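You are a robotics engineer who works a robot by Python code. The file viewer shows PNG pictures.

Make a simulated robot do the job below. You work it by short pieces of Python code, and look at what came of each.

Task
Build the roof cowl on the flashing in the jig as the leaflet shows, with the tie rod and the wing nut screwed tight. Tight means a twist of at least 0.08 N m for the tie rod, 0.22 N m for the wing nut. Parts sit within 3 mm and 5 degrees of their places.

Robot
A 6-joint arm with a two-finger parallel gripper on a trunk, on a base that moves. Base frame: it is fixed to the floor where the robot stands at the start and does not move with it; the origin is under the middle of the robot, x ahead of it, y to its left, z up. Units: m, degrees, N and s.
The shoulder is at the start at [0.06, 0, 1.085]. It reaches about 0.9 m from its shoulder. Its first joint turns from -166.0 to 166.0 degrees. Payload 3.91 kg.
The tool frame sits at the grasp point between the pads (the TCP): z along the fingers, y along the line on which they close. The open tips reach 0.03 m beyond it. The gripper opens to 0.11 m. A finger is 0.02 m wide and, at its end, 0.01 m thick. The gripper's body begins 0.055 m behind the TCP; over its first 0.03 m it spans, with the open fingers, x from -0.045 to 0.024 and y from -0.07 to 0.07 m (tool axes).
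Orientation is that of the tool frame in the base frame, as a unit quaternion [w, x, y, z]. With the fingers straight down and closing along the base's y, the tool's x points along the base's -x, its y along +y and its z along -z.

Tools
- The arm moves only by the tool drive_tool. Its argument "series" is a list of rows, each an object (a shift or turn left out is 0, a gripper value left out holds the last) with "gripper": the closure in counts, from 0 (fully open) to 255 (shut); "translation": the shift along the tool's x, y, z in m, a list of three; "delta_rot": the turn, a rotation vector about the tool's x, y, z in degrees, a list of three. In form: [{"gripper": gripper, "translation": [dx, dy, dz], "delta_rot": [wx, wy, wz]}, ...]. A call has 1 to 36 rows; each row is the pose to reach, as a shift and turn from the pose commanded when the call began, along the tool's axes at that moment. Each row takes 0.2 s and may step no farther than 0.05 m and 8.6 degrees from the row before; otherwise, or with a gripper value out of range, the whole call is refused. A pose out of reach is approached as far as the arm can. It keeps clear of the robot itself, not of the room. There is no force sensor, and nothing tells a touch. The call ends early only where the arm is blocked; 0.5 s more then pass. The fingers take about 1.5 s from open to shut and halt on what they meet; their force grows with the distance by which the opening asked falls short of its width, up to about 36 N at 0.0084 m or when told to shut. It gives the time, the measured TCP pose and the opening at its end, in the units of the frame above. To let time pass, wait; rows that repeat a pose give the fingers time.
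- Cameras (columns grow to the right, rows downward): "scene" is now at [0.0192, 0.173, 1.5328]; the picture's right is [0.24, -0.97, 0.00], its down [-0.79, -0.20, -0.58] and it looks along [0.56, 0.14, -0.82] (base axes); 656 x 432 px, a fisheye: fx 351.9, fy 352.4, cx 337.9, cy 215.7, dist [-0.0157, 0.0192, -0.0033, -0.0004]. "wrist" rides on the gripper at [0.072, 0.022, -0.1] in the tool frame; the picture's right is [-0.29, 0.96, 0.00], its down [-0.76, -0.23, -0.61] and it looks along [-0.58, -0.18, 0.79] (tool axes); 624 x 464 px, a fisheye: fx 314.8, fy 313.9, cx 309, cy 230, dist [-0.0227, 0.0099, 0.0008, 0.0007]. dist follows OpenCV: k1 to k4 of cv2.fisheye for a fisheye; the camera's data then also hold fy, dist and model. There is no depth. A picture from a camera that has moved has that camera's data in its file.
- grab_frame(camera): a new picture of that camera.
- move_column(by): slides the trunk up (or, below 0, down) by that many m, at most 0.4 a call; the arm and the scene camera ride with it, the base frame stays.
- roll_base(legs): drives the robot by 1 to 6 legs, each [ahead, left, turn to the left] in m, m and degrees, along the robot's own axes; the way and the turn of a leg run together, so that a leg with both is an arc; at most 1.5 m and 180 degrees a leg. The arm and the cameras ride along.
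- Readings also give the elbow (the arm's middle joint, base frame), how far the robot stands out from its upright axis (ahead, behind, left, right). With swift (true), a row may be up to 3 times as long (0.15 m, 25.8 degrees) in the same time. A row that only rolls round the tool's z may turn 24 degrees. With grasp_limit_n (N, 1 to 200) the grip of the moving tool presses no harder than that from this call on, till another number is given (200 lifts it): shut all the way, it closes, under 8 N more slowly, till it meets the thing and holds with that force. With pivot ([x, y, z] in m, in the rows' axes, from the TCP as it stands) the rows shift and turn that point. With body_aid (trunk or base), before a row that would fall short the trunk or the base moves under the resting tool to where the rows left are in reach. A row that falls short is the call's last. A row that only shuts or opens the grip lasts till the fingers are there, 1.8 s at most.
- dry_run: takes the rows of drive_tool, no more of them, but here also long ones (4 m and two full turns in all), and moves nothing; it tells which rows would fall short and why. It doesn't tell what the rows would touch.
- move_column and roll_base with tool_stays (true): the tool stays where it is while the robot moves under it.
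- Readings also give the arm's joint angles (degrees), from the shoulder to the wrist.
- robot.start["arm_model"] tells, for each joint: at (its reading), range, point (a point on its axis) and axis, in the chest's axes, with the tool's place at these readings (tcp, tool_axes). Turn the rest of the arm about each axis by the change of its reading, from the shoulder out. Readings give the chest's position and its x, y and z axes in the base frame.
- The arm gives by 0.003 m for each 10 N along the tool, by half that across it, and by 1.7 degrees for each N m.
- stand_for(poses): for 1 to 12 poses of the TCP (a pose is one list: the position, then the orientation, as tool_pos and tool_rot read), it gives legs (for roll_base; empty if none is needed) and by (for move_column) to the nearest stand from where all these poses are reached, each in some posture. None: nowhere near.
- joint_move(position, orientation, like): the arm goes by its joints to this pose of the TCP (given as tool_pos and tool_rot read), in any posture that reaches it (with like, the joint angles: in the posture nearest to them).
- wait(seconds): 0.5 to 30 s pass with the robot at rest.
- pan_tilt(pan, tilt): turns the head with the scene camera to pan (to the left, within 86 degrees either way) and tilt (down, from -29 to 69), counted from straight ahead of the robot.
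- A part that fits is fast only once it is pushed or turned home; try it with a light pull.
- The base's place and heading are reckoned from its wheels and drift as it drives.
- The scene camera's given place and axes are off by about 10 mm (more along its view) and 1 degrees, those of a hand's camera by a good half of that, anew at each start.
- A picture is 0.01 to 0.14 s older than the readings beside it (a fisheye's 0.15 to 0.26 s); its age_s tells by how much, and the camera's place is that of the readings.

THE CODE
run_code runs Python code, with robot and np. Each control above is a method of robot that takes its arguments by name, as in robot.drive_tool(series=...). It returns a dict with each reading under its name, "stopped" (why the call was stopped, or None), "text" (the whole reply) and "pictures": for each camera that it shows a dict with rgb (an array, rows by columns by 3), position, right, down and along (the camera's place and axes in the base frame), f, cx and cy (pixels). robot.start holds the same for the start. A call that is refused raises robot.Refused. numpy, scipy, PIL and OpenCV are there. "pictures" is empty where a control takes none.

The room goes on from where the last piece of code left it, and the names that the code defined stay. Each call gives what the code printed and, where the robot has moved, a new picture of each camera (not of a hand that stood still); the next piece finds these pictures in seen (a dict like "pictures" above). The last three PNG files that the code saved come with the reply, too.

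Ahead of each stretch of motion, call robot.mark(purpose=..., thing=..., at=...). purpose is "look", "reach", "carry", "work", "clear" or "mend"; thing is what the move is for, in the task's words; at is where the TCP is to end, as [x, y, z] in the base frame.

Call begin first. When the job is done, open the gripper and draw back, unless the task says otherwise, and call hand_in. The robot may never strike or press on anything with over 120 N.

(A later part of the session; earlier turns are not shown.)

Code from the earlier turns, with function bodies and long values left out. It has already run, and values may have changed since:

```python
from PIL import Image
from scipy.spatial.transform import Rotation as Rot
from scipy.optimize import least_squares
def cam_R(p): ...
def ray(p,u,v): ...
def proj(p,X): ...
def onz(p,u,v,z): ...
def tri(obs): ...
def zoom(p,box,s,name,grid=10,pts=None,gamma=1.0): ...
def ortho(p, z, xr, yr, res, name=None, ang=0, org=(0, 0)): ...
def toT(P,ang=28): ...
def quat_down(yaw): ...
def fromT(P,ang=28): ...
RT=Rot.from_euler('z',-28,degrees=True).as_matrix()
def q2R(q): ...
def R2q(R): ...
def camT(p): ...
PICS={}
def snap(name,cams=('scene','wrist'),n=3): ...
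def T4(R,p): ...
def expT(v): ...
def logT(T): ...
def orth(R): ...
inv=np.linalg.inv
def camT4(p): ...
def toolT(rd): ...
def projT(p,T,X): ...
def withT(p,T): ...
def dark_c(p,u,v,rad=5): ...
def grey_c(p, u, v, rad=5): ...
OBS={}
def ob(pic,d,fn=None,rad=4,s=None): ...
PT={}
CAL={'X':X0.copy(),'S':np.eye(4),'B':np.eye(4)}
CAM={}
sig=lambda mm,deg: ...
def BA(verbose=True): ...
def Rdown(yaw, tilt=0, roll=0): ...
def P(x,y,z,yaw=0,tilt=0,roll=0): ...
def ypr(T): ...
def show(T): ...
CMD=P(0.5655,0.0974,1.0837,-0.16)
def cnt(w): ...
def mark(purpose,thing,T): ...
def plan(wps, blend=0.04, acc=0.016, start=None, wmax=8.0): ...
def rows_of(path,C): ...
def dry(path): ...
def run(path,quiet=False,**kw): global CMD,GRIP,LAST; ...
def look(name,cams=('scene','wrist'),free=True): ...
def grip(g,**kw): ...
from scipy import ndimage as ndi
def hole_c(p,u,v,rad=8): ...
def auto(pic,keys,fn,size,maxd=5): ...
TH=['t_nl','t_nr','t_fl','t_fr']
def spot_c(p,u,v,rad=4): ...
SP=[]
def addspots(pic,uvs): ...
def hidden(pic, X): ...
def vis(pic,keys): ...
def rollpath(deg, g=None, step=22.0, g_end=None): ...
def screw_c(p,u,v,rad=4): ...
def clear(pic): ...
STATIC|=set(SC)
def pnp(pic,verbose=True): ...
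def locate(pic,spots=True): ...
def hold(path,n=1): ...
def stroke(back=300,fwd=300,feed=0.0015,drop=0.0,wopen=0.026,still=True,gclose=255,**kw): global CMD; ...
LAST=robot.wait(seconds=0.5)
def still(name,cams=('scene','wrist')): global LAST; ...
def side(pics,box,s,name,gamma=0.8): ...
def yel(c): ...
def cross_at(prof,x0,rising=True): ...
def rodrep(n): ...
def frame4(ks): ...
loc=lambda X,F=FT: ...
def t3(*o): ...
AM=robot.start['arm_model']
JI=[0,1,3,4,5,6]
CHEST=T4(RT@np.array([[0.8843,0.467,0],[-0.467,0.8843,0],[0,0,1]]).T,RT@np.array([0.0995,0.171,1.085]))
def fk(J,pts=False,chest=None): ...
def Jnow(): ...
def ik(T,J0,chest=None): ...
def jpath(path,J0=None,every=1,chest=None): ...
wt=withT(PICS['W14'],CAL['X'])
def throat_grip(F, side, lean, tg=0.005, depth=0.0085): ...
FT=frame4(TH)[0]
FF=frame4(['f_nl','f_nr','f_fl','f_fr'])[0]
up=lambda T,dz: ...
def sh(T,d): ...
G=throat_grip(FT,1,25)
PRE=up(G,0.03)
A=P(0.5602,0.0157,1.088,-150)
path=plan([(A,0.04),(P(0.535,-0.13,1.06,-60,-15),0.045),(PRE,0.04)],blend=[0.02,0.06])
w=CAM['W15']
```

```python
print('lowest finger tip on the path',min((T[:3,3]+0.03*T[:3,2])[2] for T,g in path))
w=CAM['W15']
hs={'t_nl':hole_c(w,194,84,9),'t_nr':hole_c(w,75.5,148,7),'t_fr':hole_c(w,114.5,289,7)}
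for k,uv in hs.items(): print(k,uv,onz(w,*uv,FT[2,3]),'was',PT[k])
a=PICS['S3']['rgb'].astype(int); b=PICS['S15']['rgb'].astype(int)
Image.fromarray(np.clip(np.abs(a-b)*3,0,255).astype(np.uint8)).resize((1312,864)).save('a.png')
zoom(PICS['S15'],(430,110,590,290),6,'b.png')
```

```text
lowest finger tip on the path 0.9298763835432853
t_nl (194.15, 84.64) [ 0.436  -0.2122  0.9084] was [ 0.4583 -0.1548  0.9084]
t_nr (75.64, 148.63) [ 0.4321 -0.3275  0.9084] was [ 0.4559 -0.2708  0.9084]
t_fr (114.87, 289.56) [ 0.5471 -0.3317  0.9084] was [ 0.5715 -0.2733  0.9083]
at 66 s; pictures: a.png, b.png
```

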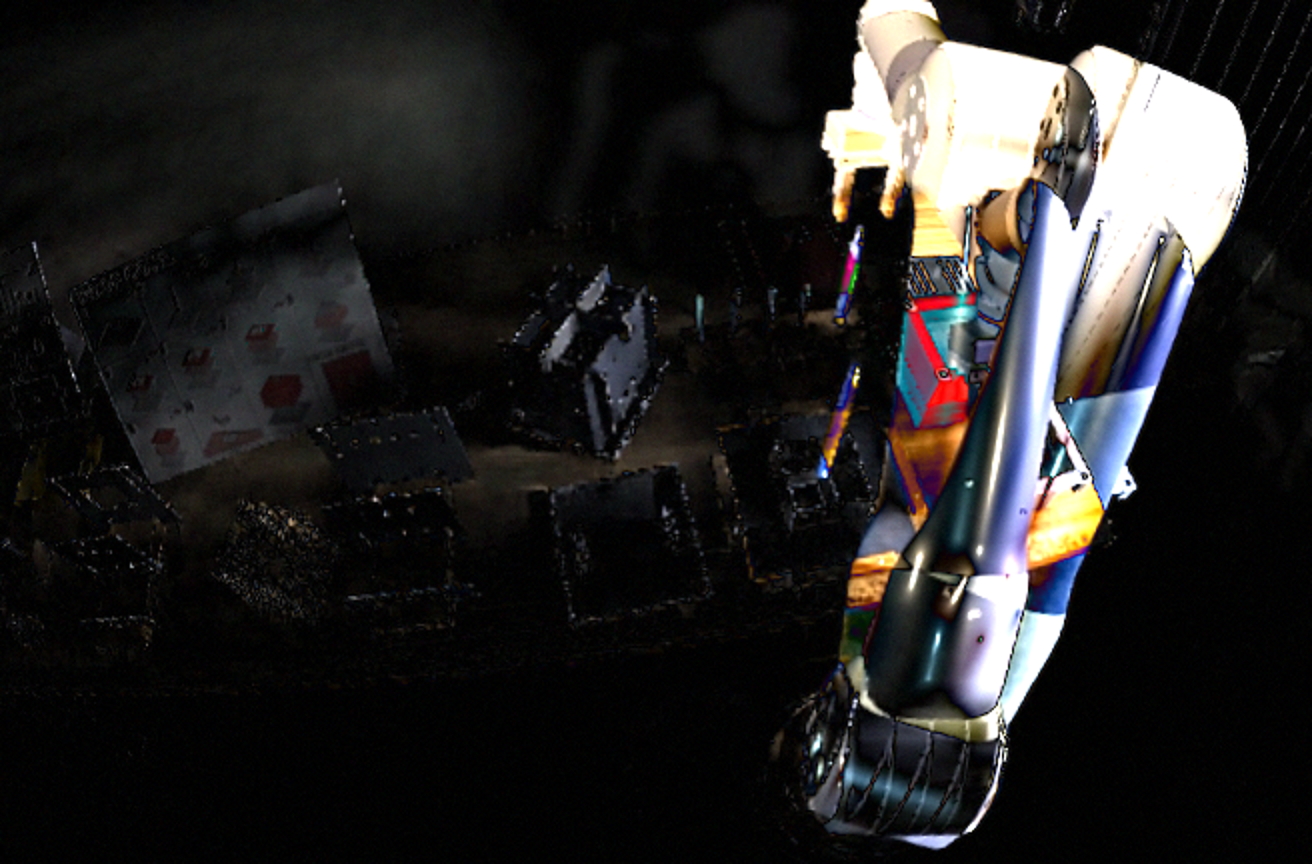

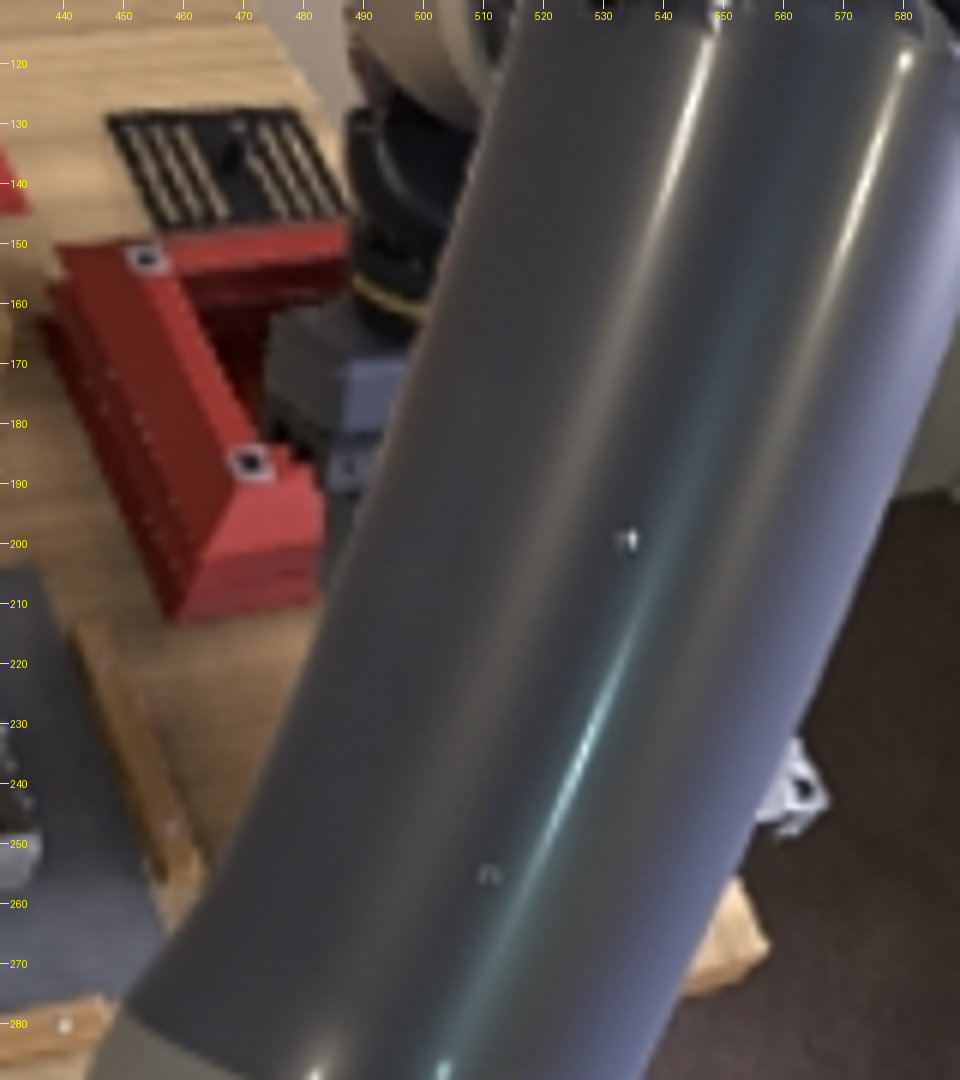

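```python
STATIC-=set(TH)
HS=0.058
SQ={'nl':(-1,1),'nr':(-1,-1),'fl':(1,1),'fr':(1,-1)}
def fit_part(obs,F0,free=(0,1,5),model=None):
    # obs: (picture, model point, u, v)
    def Fx(x):
        v=np.zeros(6); v[list(free)]=x; return F0@expT(v)
    def res(x): return np.concatenate([proj(CAM[c],(Fx(x)@np.r_[m,1])[:3])[0]-[u,v] for c,m,u,v in obs])
    s=least_squares(res,np.zeros(len(free)),x_scale=1e-3); F=Fx(s.x)
    print('fit',F[:3,3].round(4),'rpy',Rot.from_matrix(F[:3,:3]).as_euler('xyz',degrees=True).round(2),'res',s.fun.round(1)); return F
hp=lambda s,z=0,h=HS:[SQ[s][0]*h,SQ[s][1]*h,z]
o=[('W15',hp(k[2:]),*uv) for k,uv in hs.items()]
fit_part(o,FT,(0,1,2,5)); FT=fit_part(o,FT)
G=throat_grip(FT,1,25); G=sh(G,[-0.0003,0.0014,-0.0006]); print(show(G))
path=plan([(up(G,0.028),0.035),(up(G,0.012),0.015)],blend=0.01)
mark('reach','throat',G)
run(path); still('16',('wrist',)); locate('W16'); w=CAM['W16']
pp=proj(w,[(FT@np.r_[hp(s),1])[:3] for s in SQ]); print(pp)
zoom(w,(60,40,400,310),4,'a.png',pts=pp,grid=20)
```

```text
fit [ 0.4915 -0.2727  0.9074] rpy [ 0.    0.   -2.02] res [-0.1  0.1 -0.1 -0.2  0.2  0.1]
fit [ 0.4917 -0.2721  0.9084] rpy [ 0.    0.   -2.11] res [ 0.2 -0.2 -0.5 -0.3 -0.1  0.6]
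[ 0.5073 -0.214   0.9265] ypr [ -2.11 -25.     0.  ]
t 67.4 rows 5 cmd [ 0.5073 -0.214   0.9385] ypr [ -2.11 -25.     0.  ] err mm [-0.1 -1.4  0.9] deg [-0.12  0.31  0.44] w 0.0364 J [41.0, 46.3, 0.0, 82.3, -16.7, 72.1, -31.3] trunk 0.065 
cam-read err mm [-0.4 -2.2  1.1] [-0.24  0.26  0.56]
W16 {'sA': (0.9, -1.0), 'sB': (0.9, -0.9), 'sE': (1.0, -0.2), 'sG': (0.9, -1.3)}
W16 {}
W16 {}
W16 n 4 rms 0.12 []
  true [ 0.508  -0.2161  0.939 ] ypr [ -1.85 -25.26  -0.29] true-cmd mm [ 0.7 -2.1  0.6]
[[285.3118  74.1118]
 [111.5909 147.8332]
 [343.4516 292.9821]
 [165.9619 320.5386]]
at 68 s; pictures: scene, wrist, a.png
```

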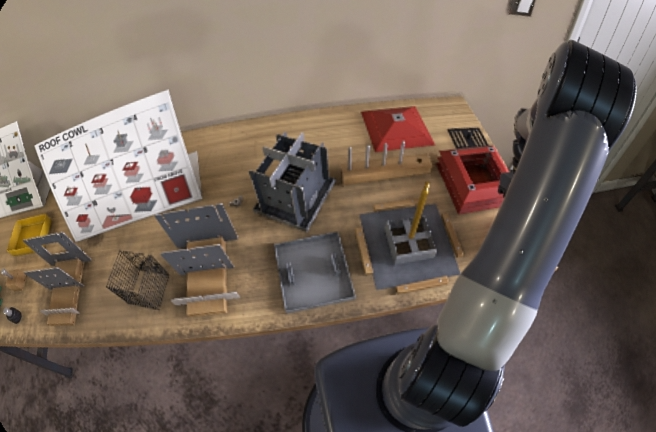

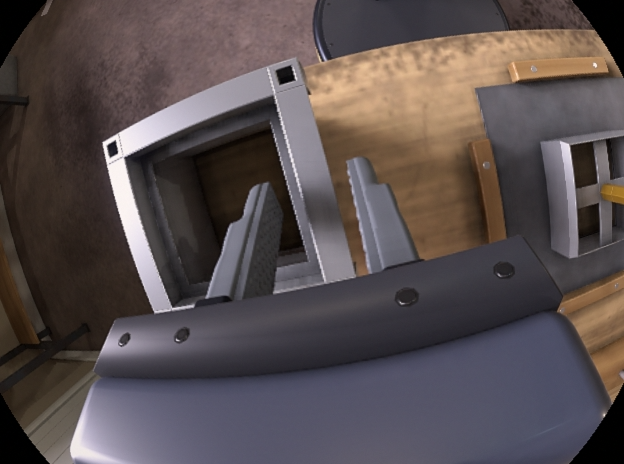

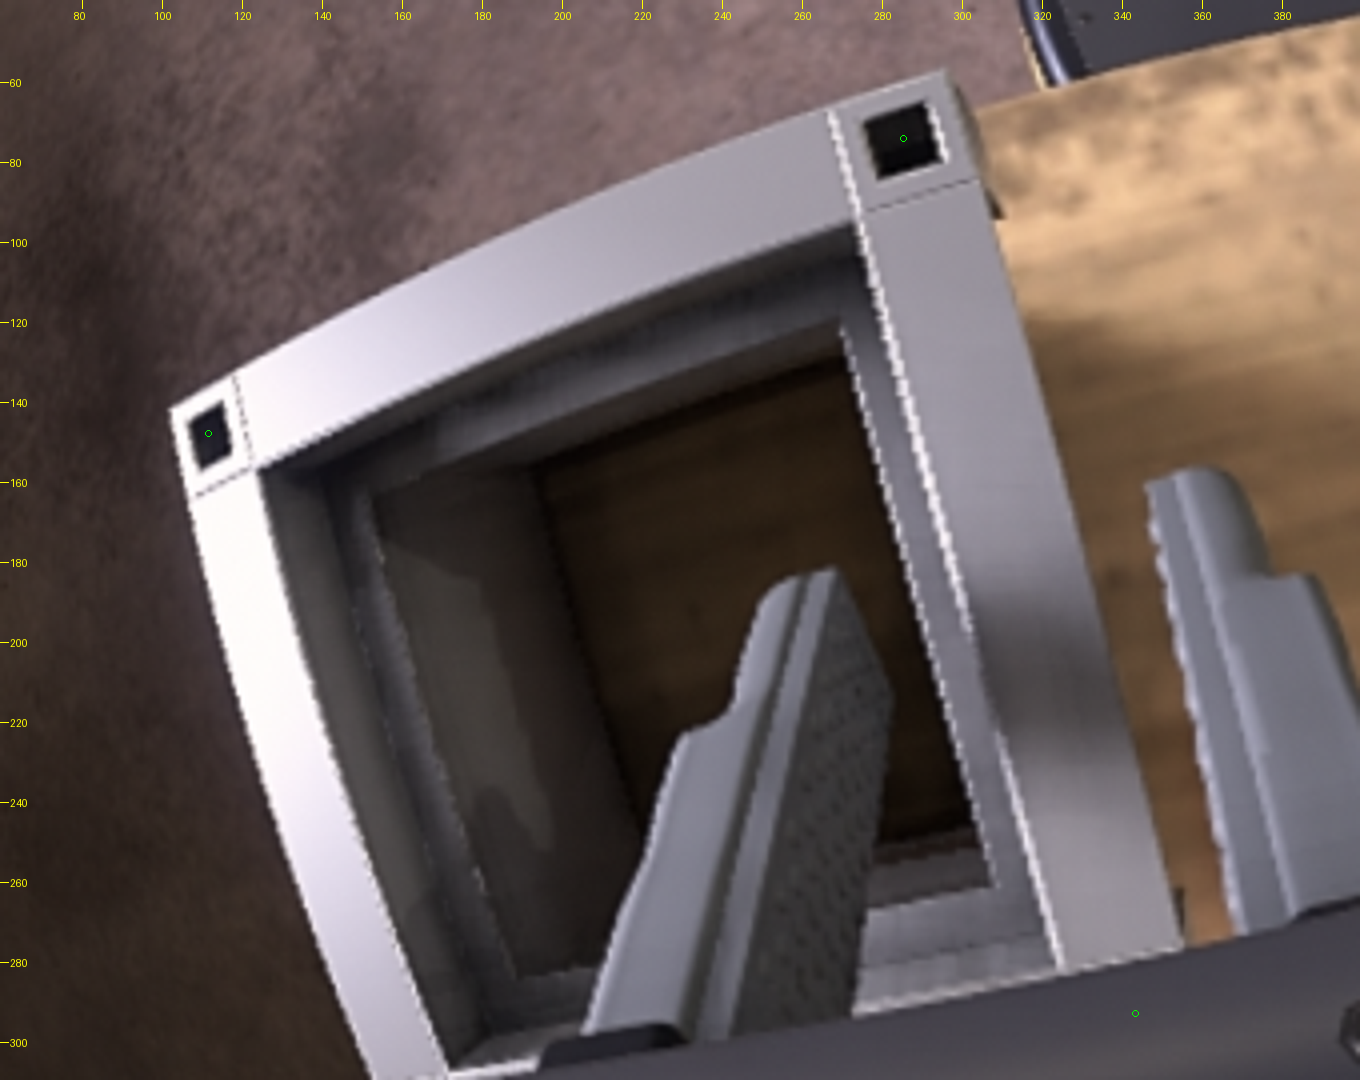

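```python
G=sh(G,[0,0.0006,-0.0005])
run(plan([(G,0.012,cnt(0.03))])+[(G,255)]); still('17',('wrist',)); Tg=locate('W17')
w=CAM['W17']; pp=proj(w,[(FT@np.r_[hp(s),1])[:3] for s in ('nl','nr')]); h17=[hole_c(w,*p,r) for p,r in zip(pp,(12,9))]; print(pp,h17)
mark('carry','throat',up(G,0.03))
run(plan([(up(G,0.03),0.02)])); still('18',('wrist',)); locate('W18')
h18=[hole_c(PICS['W18'],*p,r) for p,r in zip(pp,(12,9))]; print(h18)
side(['W17','W18'],(80,40,380,310),3,'a.png')
```

```text
t 70.0 rows 3 cmd [ 0.5073 -0.2134  0.926 ] ypr [ -2.11 -25.     0.  ] err mm [-0.5 -1.4  1.2] deg [-0.37 -0.02 -0.25] w 0.0167 J [41.1, 47.4, 0.0, 82.9, -16.6, 70.1, -30.4] trunk 0.065 
cam-read err mm [-1.1 -0.9  1.6] [-0.31 -0.03 -0.  ]
W17 {'sA': (0.9, -1.0), 'sB': (0.9, -0.8), 'sG': (0.6, -1.3)}
W17 {}
W17 {}
W17 n 3 rms 0.11 []
  true [ 0.5074 -0.2152  0.927 ] ypr [ -2.48 -24.87  -0.48] true-cmd mm [ 0.2 -1.8  1. ]
[[276.7702  69.0104]
 [ 97.4786 151.3271]] [(276.29, 68.07), (97.64, 150.65)]
t 71.5 rows 3 cmd [ 0.5073 -0.2134  0.956 ] ypr [ -2.11 -25.     0.  ] err mm [-1.1 -0.7  1.9] deg [ 0.07 -0.14 -0.34] w 0.0163 J [41.2, 44.0, 0.0, 82.3, -15.9, 74.1, -31.9] trunk 0.065 
cam-read err mm [-0.3 -1.4  1.3] [ 0.04 -0.41  0.01]
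W18 {'sA': (0.1, -1.5), 'sB': (0.1, -1.4), 'sE': (0.7, -0.7), 'sG': (-0.0, -1.5)}
W18 {}
W18 {}
W18 n 4 rms 0.14 []
  true [ 0.5072 -0.2142  0.9572] ypr [ -2.22 -24.76   0.07] true-cmd mm [-0.  -0.8  1.2]
[(276.61, 68.15), (102.52, 149.79)]
at 72 s; pictures: scene, wrist, a.png
```

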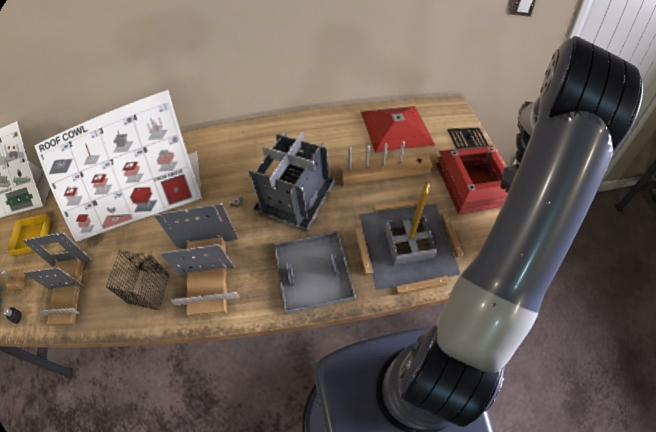

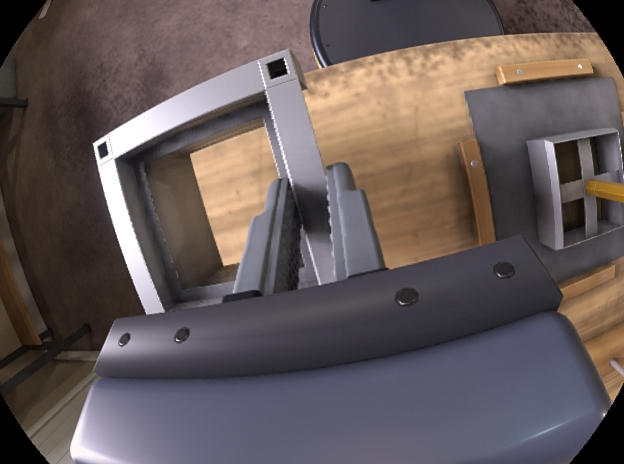

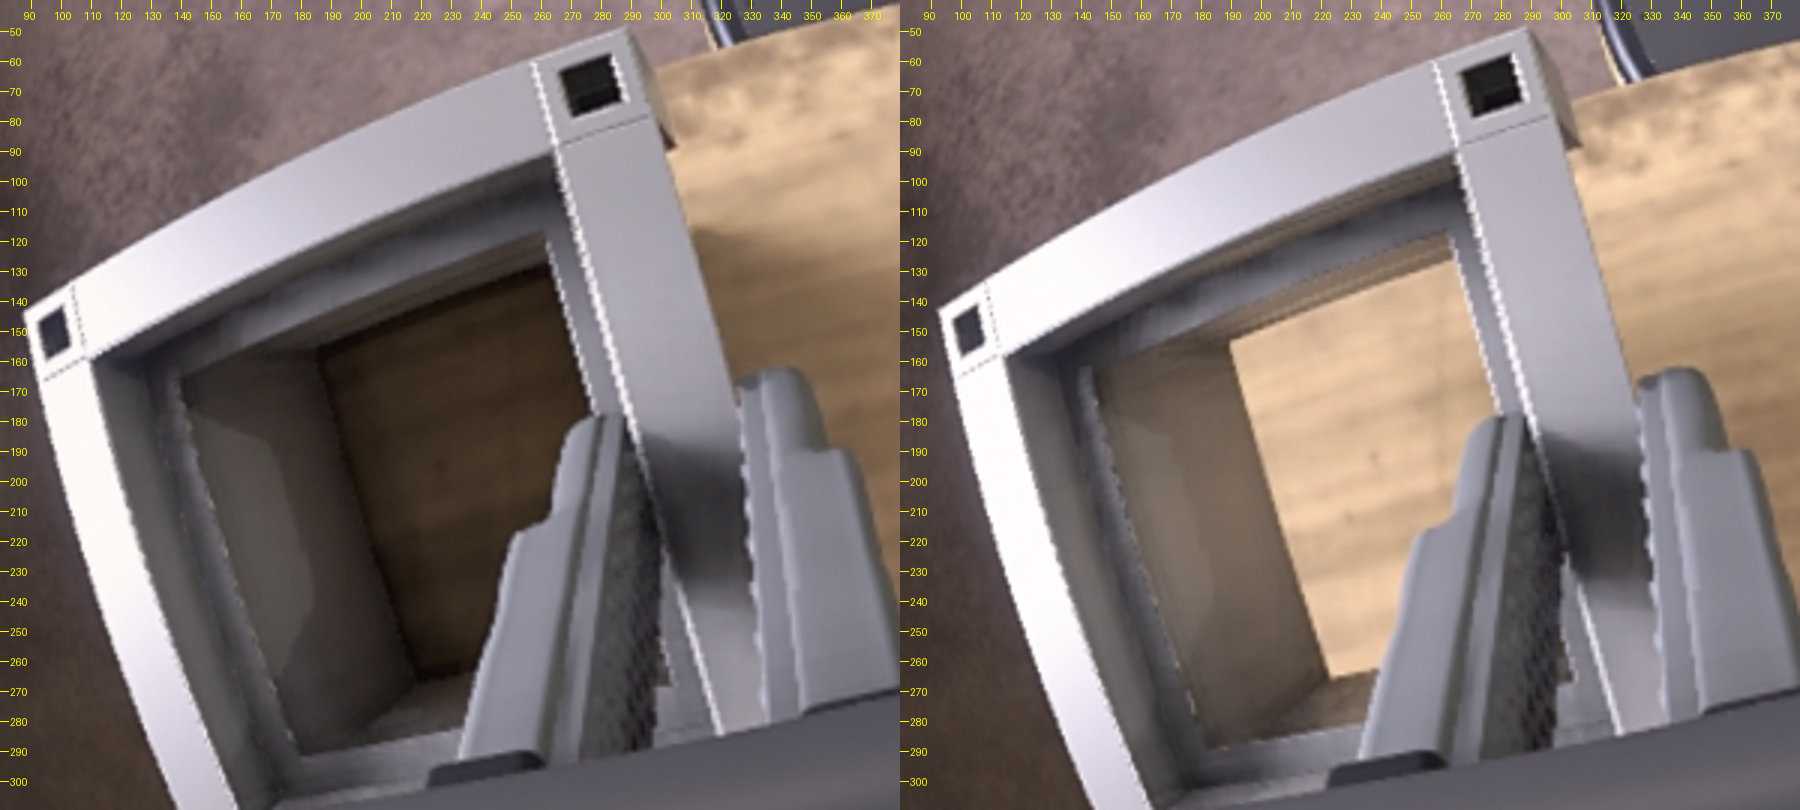

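```python
def inhand(pic,obs,H0,pivot,sg,verbose=True):
    # part pose in the tool frame; prior: small turns about the pivot (part frame), sg = sigmas (mm x3, deg x3)
    Pv=T4(np.eye(3),pivot); s6=np.r_[np.array(sg[:3])*1e-3,np.radians(sg[3:])]
    Hx=lambda x:H0@Pv@expT(x)@inv(Pv)
    def res(x): return np.r_[np.concatenate([projT(PICS[pic],CAL['X'],(Hx(x)@np.r_[m,1])[:3])[0]-[u,v] for m,u,v in obs])/0.3,x/s6]
    s=least_squares(res,np.zeros(6),x_scale=1e-3)
    if verbose: print('in hand d mm',(s.x[:3]*1e3).round(1),'deg',np.degrees(s.x[3:]).round(2),'res',(s.fun[:-6]*0.3).round(1))
    return Hx(s.x)
PV=[0.005,0.0573,0]
H17=inhand('W17',[(hp(s),*uv) for s,uv in zip(('nl','nr'),h17)],inv(Tg)@FT,PV,(0.7,0.7,0.7,0.1,0.1,0.3))
H=inhand('W18',[(hp(s),*uv) for s,uv in zip(('nl','nr'),h18)],H17,PV,(0.1,0.1,0.2,5,0.5,0.1))
FF=frame4(['f_nl','f_nr','f_fl','f_fr'])[0]; FF[:2,3]=[0.5585,0.0153]
Fs=up(FF,0.09); print(Fs)
Gs=Fs@inv(H); print(show(Gs))
Tn=sh(up(Gs,0.050),[0.0005,0.0005,0])
hi=1.170
path=plan([(T4(CMD[:3,:3],[0.525,-0.15,hi]),0.04),(T4(Tn[:3,:3],[Tn[0,3],Tn[1,3],hi]),0.04),(Tn,0.03)],blend=[0.04,0.015],acc=0.012)
print(len(path)); print(np.array([(T@H@[0,0,-0.09,1])[:3] for T,g in path]).round(3))
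```

```text
in hand d mm [-0.6 -0.  -0.2] deg [ 0.02 -0.01  0.06] res [ 0.1  0.1 -0.1  0. ]
in hand d mm [-0.  0. -0.] deg [ 2.13 -0.1  -0.09] res [ 0.  -0.1  0.   0.3]
[[ 0.9996  0.0277  0.      0.5585]
 [-0.0277  0.9996 -0.      0.0153]
 [-0.      0.      1.      0.9102]
 [ 0.      0.      0.      1.    ]]
[0.5743 0.0731 0.929 ] ypr [ -2.93 -24.94  -2.86]
21
[[ 0.492 -0.264  0.85 ]
 [ 0.493 -0.259  0.867]
 [ 0.495 -0.251  0.895]
 [ 0.498 -0.24   0.932]
 [ 0.502 -0.229  0.969]
 [ 0.505 -0.218  1.007]
 [ 0.508 -0.204  1.041]
 [ 0.515 -0.178  1.058]
 [ 0.523 -0.141  1.059]
 [ 0.532 -0.104  1.06 ]
 [ 0.54  -0.066  1.06 ]
 [ 0.549 -0.028  1.061]
 [ 0.557  0.007  1.06 ]
 [ 0.559  0.016  1.04 ]
 [ 0.559  0.016  1.01 ]
 [ 0.559  0.016  0.981]
 [ 0.559  0.016  0.951]
 [ 0.559  0.016  0.921]
 [ 0.559  0.016  0.894]
 [ 0.559  0.016  0.876]
 [ 0.559  0.016  0.87 ]]
at 72 s; pictures: none, as the robot has not moved
```

```python
mark('carry','throat',Gs)
run(path); still('19'); Tt=locate('W19')
h19=[hole_c(PICS['W19'],*p,r) for p,r in zip(h18,(12,9))]; print(h19)
H=inhand('W19',[(hp(s),*uv) for s,uv in zip(('nl','nr'),h19)],H17,PV,(0.2,0.2,0.3,5,0.5,0.2))
def rel(F,Fr):
    D=inv(Fr)@F; return 'mm %s deg %s'%((D[:3,3]*1e3).round(1),Rot.from_matrix(D[:3,:3]).as_euler('xyz',degrees=True).round(2))
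dz=lambda z:T4(np.eye(3),[0,0,z])
print('foot rel. flashing',rel(Tt@H@dz(-0.09),FF))
w=CAM['W19']
ring=lambda F,h,z:[(F@np.r_[hp(s,z,h),1])[:3] for s in SQ]
zoom(w,(80,40,420,310),4,'a.png',pts=proj(w,ring(Tt@H,0.0488,-0.09)+ring(FF,0.0452,0.0355)+ring(FF,0.099,0)),grid=20)
zoom(PICS['S19'],(350,100,490,300),6,'b.png')
```

```text
t 77.0 rows 21 cmd [0.5748 0.0736 0.979 ] ypr [ -2.93 -24.94  -2.86] err mm [-0.1  0.7  1.7] deg [-0.32  0.17  0.19] w 0.0163 J [2.8, 35.8, 0.0, 92.4, -3.2, 77.0, 0.7] trunk 0.065 
cam-read err mm [-1.2 -1.2  0.6] [-0.28  0.21  0.17]
W19 {'sB': (-2.2, 8.4), 'sC': (-0.6, -1.1), 'sD': (-0.6, -1.3)}
W19 {'l_nr': (-0.0, -1.8)}
W19 {}
W19 n 4 rms 3.28 [('sB', [1.6, -9.1])]
  true [0.5746 0.0736 0.9803] ypr [ -2.98 -25.1   -3.16] true-cmd mm [-0.3 -0.   1.3]
[(276.68, 68.34), (105.62, 149.74)]
in hand d mm [ 0.  -0.  -0.1] deg [ 3.45 -0.16 -0.12] res [ 0.  -0.1  0.   0.1]
foot rel. flashing mm [ 0.1  2.  50.2] deg [1.04 0.1  0.04]
at 78 s; pictures: scene, wrist, a.png, b.png
```

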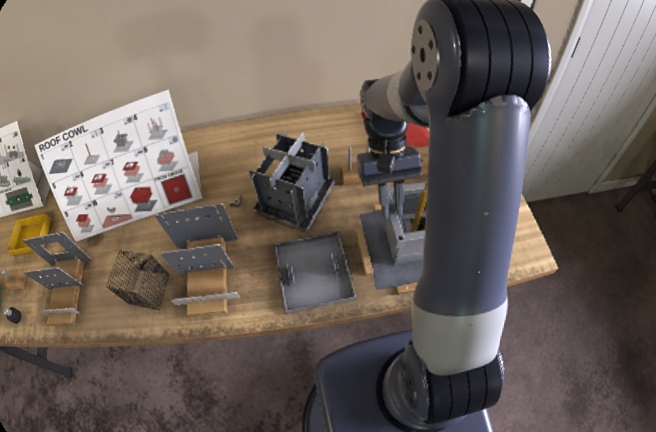

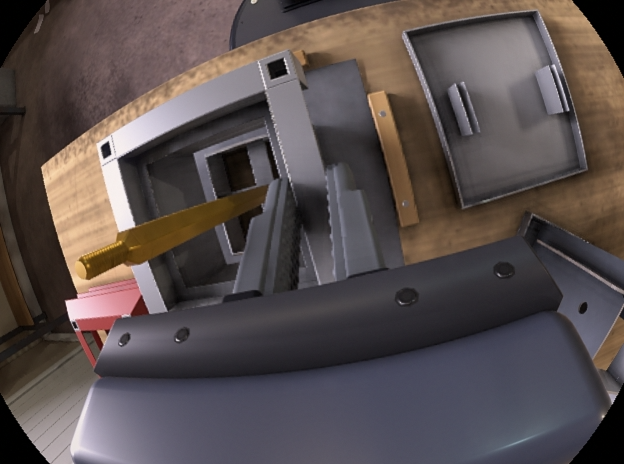

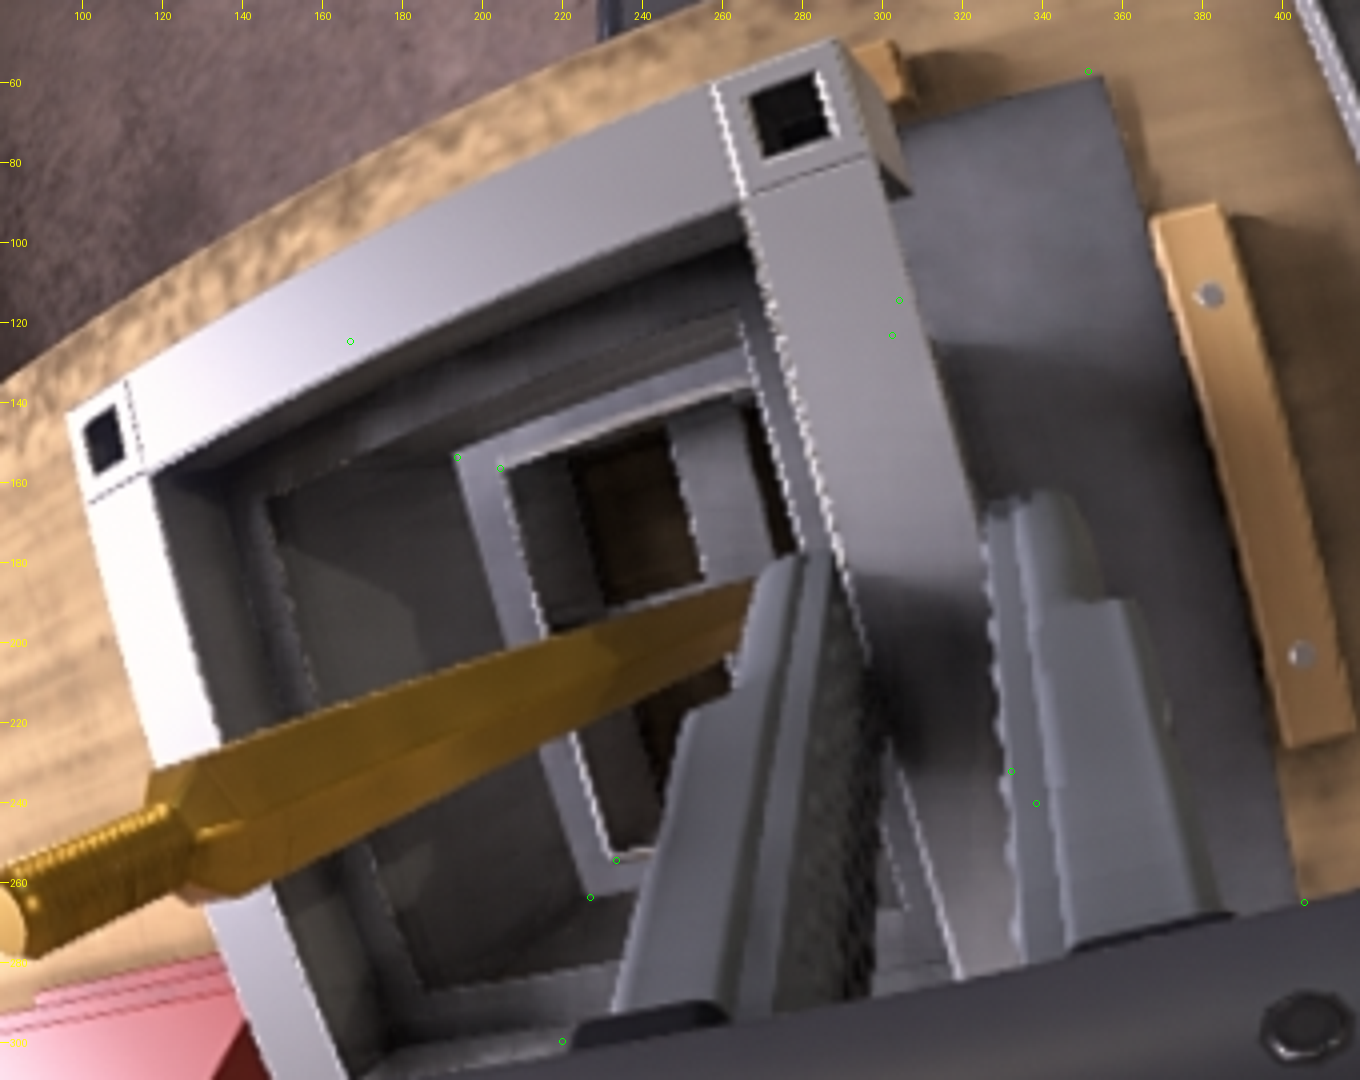

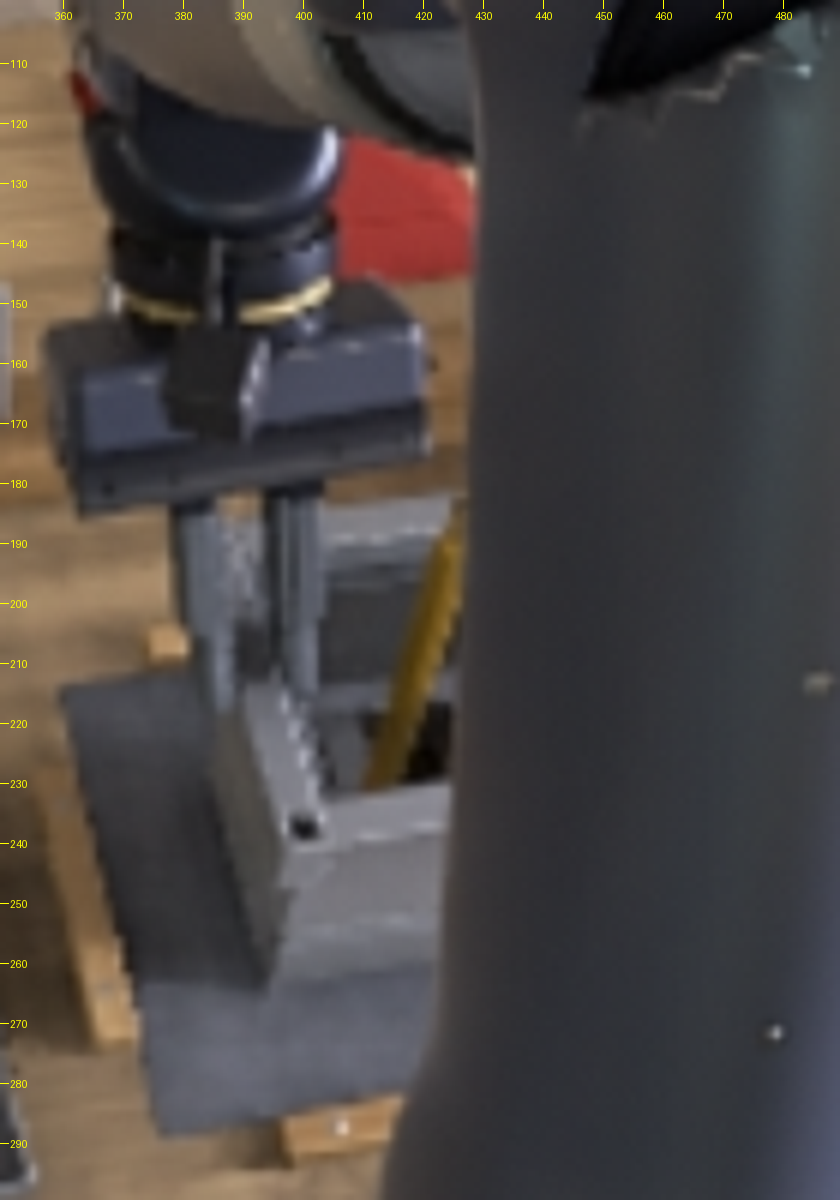

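```python
def edge_pts(cam,F,segs,R=4,n=14,minG=4,skip=None,sign=0):
    g=cam['rgb'].astype(np.float32); Hh,Ww=g.shape[:2]; out=[]
    for a,b in segs:
        a=np.array(a,float); b=np.array(b,float)
        for t in np.linspace(0.06,0.94,n):
            m=a+t*(b-a); X=(F@np.r_[m,1])[:3]; X2=(F@np.r_[m+(b-a)*0.01,1])[:3]
            if skip and skip(X): continue
            p,q=proj(cam,[X,X2]); d=(q-p)/np.linalg.norm(q-p); nn=np.array([-d[1],d[0]])
            if not(R+3<p[0]<Ww-R-4 and R+3<p[1]<Hh-R-4): continue
            s=np.arange(-R-1,R+1.01,0.25); prof=0
            for o in (-1.5,-0.5,0.5,1.5):
                xy=p+o*d+s[:,None]*nn; prof=prof+np.stack([ndi.map_coordinates(g[...,c],[xy[:,1],xy[:,0]],order=1) for c in range(3)],1)/4
            gr=np.linalg.norm(ndi.gaussian_filter1d(prof,2.5,axis=0,order=1),axis=1)*4
            i=np.argmax(gr[4:-4])+4
            if gr[i]<minG or i in(4,len(s)-5): continue
            dd=0.5*(gr[i-1]-gr[i+1])/(gr[i-1]+gr[i+1]-2*gr[i]); out.append((m,p+(s[i]+0.25*dd)*nn,nn))
    return out
def edge_fit(views,F0,segf,par0=(),free=(0,1,5),R=(4,2),prior=None,**kw):
    # views: (camera, skip); segf(par) -> segments in the part frame
    x=np.r_[np.zeros(len(free)),par0]; nf=len(free)
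    def Fx(x):
        v=np.zeros(6); v[list(free)]=x[:nf]; return F0@expT(v)
    for Rr in R:
        D=[]
        for cam,skip in views:
            for j,sg_ in enumerate(segf(x[nf:])):
                e=edge_pts(cam,Fx(x),[sg_],R=Rr,skip=skip,**kw)
                if e:
                    a,b=np.array(sg_[0],float),np.array(sg_[1],float)
                    D.append((cam,j,np.array([(m-a)@(b-a)/((b-a)@(b-a)) for m,_,_ in e]),np.array([q for _,q,_ in e]),np.array([q for _,_,q in e])))
        def res(x,pr=True):
            F=Fx(x); S=segf(x[nf:]); r=[]
            for cam,j,t,q,nn in D:
                a,b=np.array(S[j][0],float),np.array(S[j][1],float); M=a+t[:,None]*(b-a)
                r.append(((proj(cam,M@F[:3,:3].T+F[:3,3])-q)*nn).sum(1))
            if prior is not None and pr: r.append(0.3*(x-np.r_[np.zeros(nf),par0])/np.array(prior))
            return np.concatenate(r)
        s=least_squares(res,x,x_scale=1e-3,loss='cauchy',f_scale=0.4); x=s.x
    r=res(x,False); F=Fx(x)
    print('edge fit',F[:3,3].round(4),'rpy',Rot.from_matrix(F[:3,:3]).as_euler('xyz',degrees=True).round(2),'par',x[nf:].round(4),'n',len(r),'inl',(abs(r)<0.6).sum(),'med',np.median(abs(r)).round(2))
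    return F,x[nf:],D
def sqsegs(h,z): return [([-h,h,z],[-h,-h,z]),([-h,-h,z],[h,-h,z]),([h,-h,z],[h,h,z]),([h,h,z],[-h,h,z])]
def fl_segs(par):
    h=par[0]; S=[]
    for a,b in sqsegs(h,0):
        a=np.array(a);b=np.array(b); S+=[(a,a+(b-a)*0.17),(a+(b-a)*0.83,b)]
    return S
OBS['sB'].pop('W19'); Tt=pnp('W19')
hid=lambda c:(lambda X:hidden(c,X))
for cs in (['W2'],['W11'],['W14'],['W15'],['W14','W15','W16','W18']):
    print(cs,end=' '); Fq,par,_=edge_fit([(CAM[c],hid(c)) for c in cs],FF,fl_segs,(0.099,),n=6,R=(5,2),prior=[.003,.003,.03,.0005])
print(proj(CAM['W19'],ring(Fq,par[0],0)+ring(Fq,0.0452,0.0355)))
```

```text
W19 n 3 rms 0.12 []
  true [0.5746 0.0733 0.9803] ypr [ -2.91 -25.08  -3.16] true-cmd mm [-0.2 -0.3  1.3]
['W2'] edge fit [0.5589 0.0155 0.8202] rpy [ 0.    0.   -1.63] par [0.0999] n 44 inl 38 med 0.13
['W11'] edge fit [0.5593 0.0156 0.8202] rpy [ 0.    0.   -2.35] par [0.0997] n 27 inl 26 med 0.1
['W14'] edge fit [0.559  0.0153 0.8202] rpy [ 0.    0.   -2.73] par [0.0997] n 27 inl 26 med 0.06
['W15'] edge fit [0.5585 0.0153 0.8202] rpy [ 0.    0.   -2.52] par [0.0995] n 30 inl 22 med 0.16
['W14', 'W15', 'W16', 'W18'] edge fit [0.559  0.0152 0.8202] rpy [ 0.   0.  -2.7] par [0.0998] n 96 inl 74 med 0.12
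[[355.5376  57.9482]
 [167.7393 122.2399]
 [405.0164 268.3866]
 [218.0011 299.239 ]
 [304.4822 124.4793]
 [205.5072 155.6501]
 [332.0358 234.0857]
 [232.8795 254.0973]]
at 78 s; pictures: none, as the robot has not moved
```

```python
FF=Fq.copy()
def rot_about(F,axis,deg,pivot):
    Pv=T4(np.eye(3),pivot); return F@Pv@expT(np.r_[0,0,0,np.radians(deg)*np.array(axis)])@inv(Pv)
Hn=rot_about(H,[1,0,0],0.3,PV)
print('foot now',rel(Tt@Hn@dz(-0.09),FF))
OFF=inv(Tt)@CMD   # true -> commanded
def cmd_for(Fpart,Hh): return Fpart@inv(Hh)@OFF
T1=cmd_for(up(FF,0.09+0.040),Hn); T2=cmd_for(up(FF,0.09+0.006),Hn); T3=cmd_for(up(FF,0.09-0.0007),Hn)
print(show(T1),show(T3))
run(plan([(T1,0.01),(T2,0.014),(T3,0.005)],blend=0.003)); still('20'); 
auto('W20',['sC','sD'],screw_c,0.006,5); auto('W20',['l_nr'],hole_c,0.0075,5); Tt=pnp('W20')
h20=[hole_c(PICS['W20'],*p,r) for p,r in zip(h19,(12,9))]; print(h20)
H=inhand('W20',[(hp(s),*uv) for s,uv in zip(('nl','nr'),h20)],H17,PV,(0.2,0.2,0.3,5,0.5,0.2))
print('foot rel. flashing',rel(Tt@H@dz(-0.09),FF))
zoom(PICS['W20'],(80,30,420,310),4,'a.png',grid=20,gamma=0.8)
```

```text
foot now mm [-0.3  2.2 50. ] deg [1.35 0.08 1.23]
[0.5762 0.0736 0.9677] ypr [ -4.78 -24.82  -4.34] [0.5762 0.0736 0.927 ] ypr [ -4.78 -24.82  -4.34]
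t 79.0 rows 6 cmd [0.5762 0.0736 0.927 ] ypr [ -4.78 -24.82  -4.34] err mm [-0.3 -1.2  2.6] deg [-0.49  0.27 -0.05] w 0.0163 J [2.6, 42.0, 0.0, 93.6, -4.1, 69.6, 3.5] trunk 0.065 
cam-read err mm [-0.9  0.2  3.1] [-0.37  0.11  0.08]
W20 {'sC': (0.5, 0.4), 'sD': (0.5, 0.6)}
W20 {}
W20 n 2 rms 0.09 []
  true [0.5754 0.0723 0.9296] ypr [ -5.03 -24.99  -4.91] true-cmd mm [-0.7 -1.3  2.5]
[(276.76, 68.5), (107.32, 149.73)]
in hand d mm [ 0.1 -0.  -0.1] deg [ 4.14 -0.24 -0.12] res [ 0.  -0.2 -0.   0.1]
foot rel. flashing mm [-0.6 -0.8  0.4] deg [ 0.15 -0.04 -0.14]
at 80 s; pictures: scene, wrist, a.png
```

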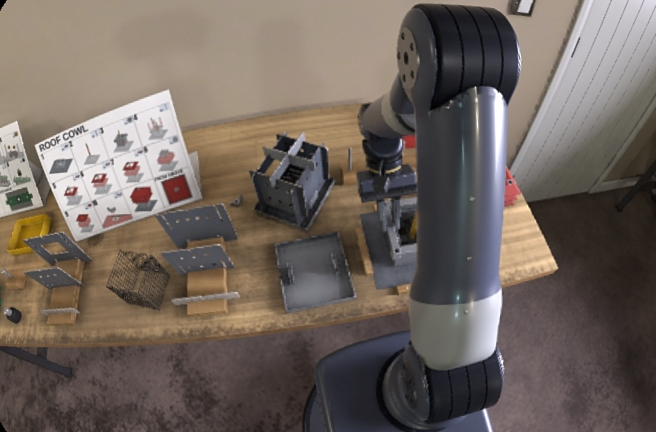

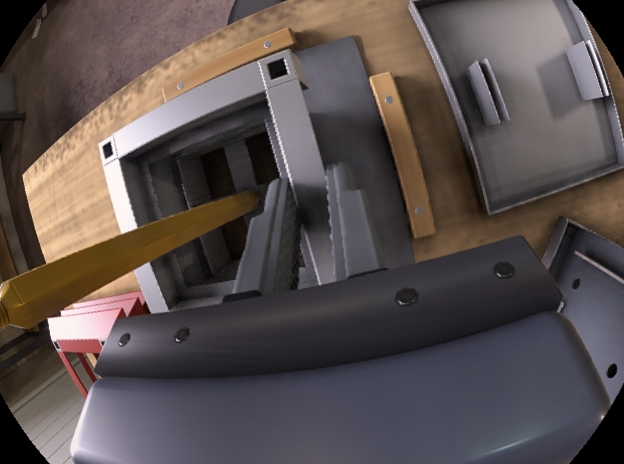

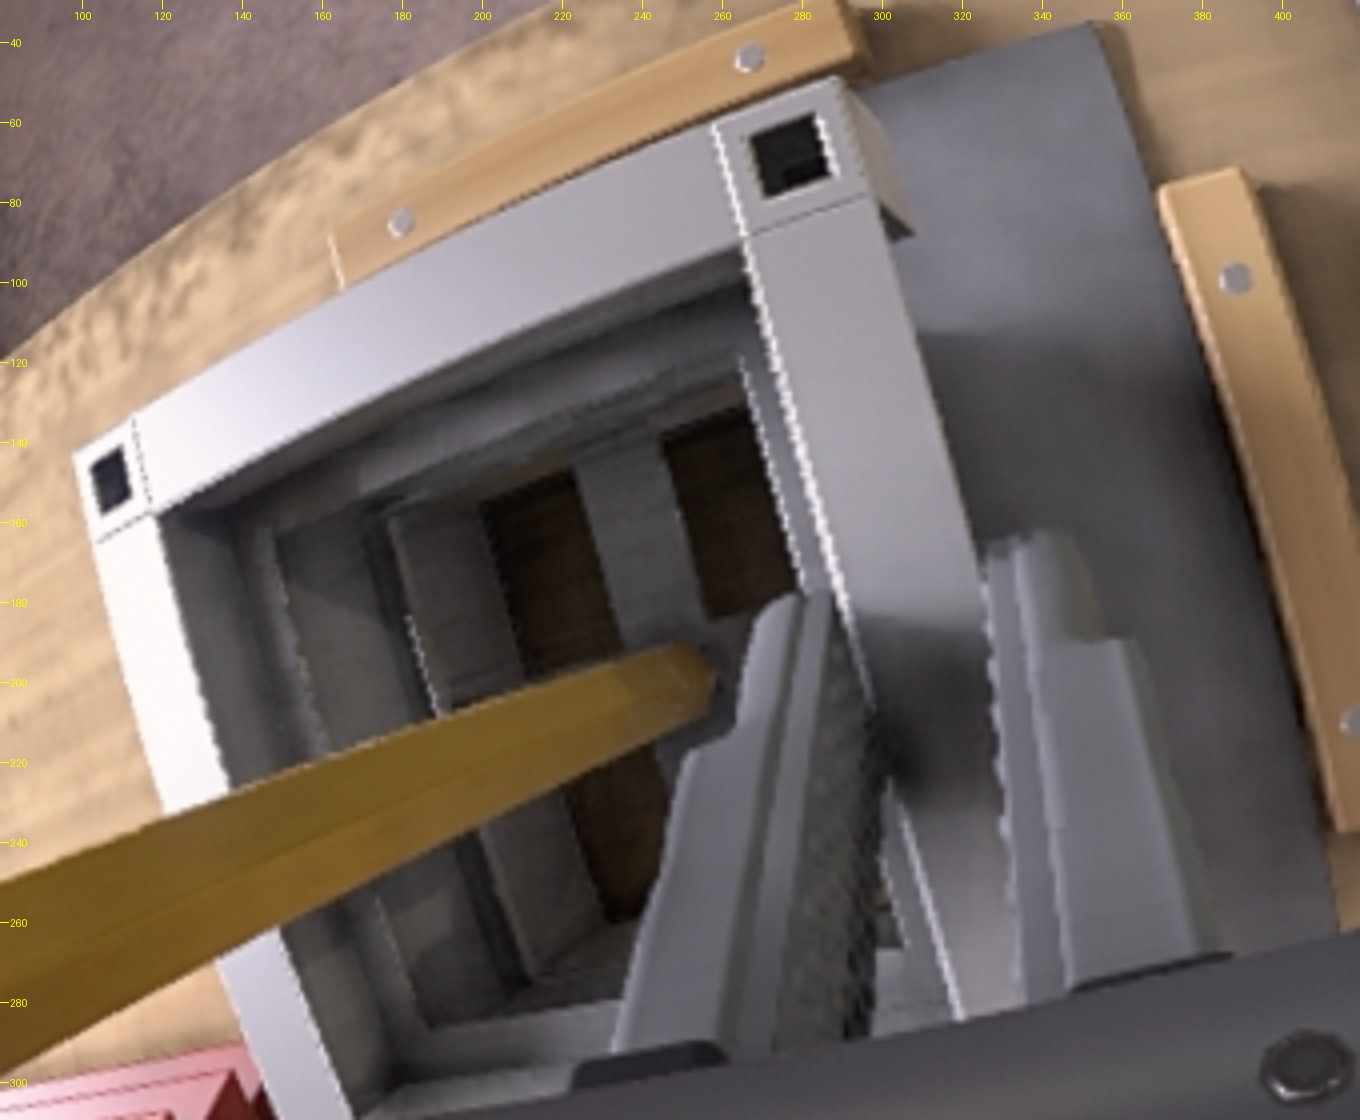

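```python
zoom(PICS['S0'],(180,115,300,235),9,'a.png',gamma=0.7)
zoom(PICS['S2'],(235,118,355,238),9,'b.png',gamma=0.7)
zoom(PICS['W6'],(0,85,160,300),6,'c.png',gamma=0.7)
```

```text
at 80 s; pictures: a.png, b.png, c.png
```

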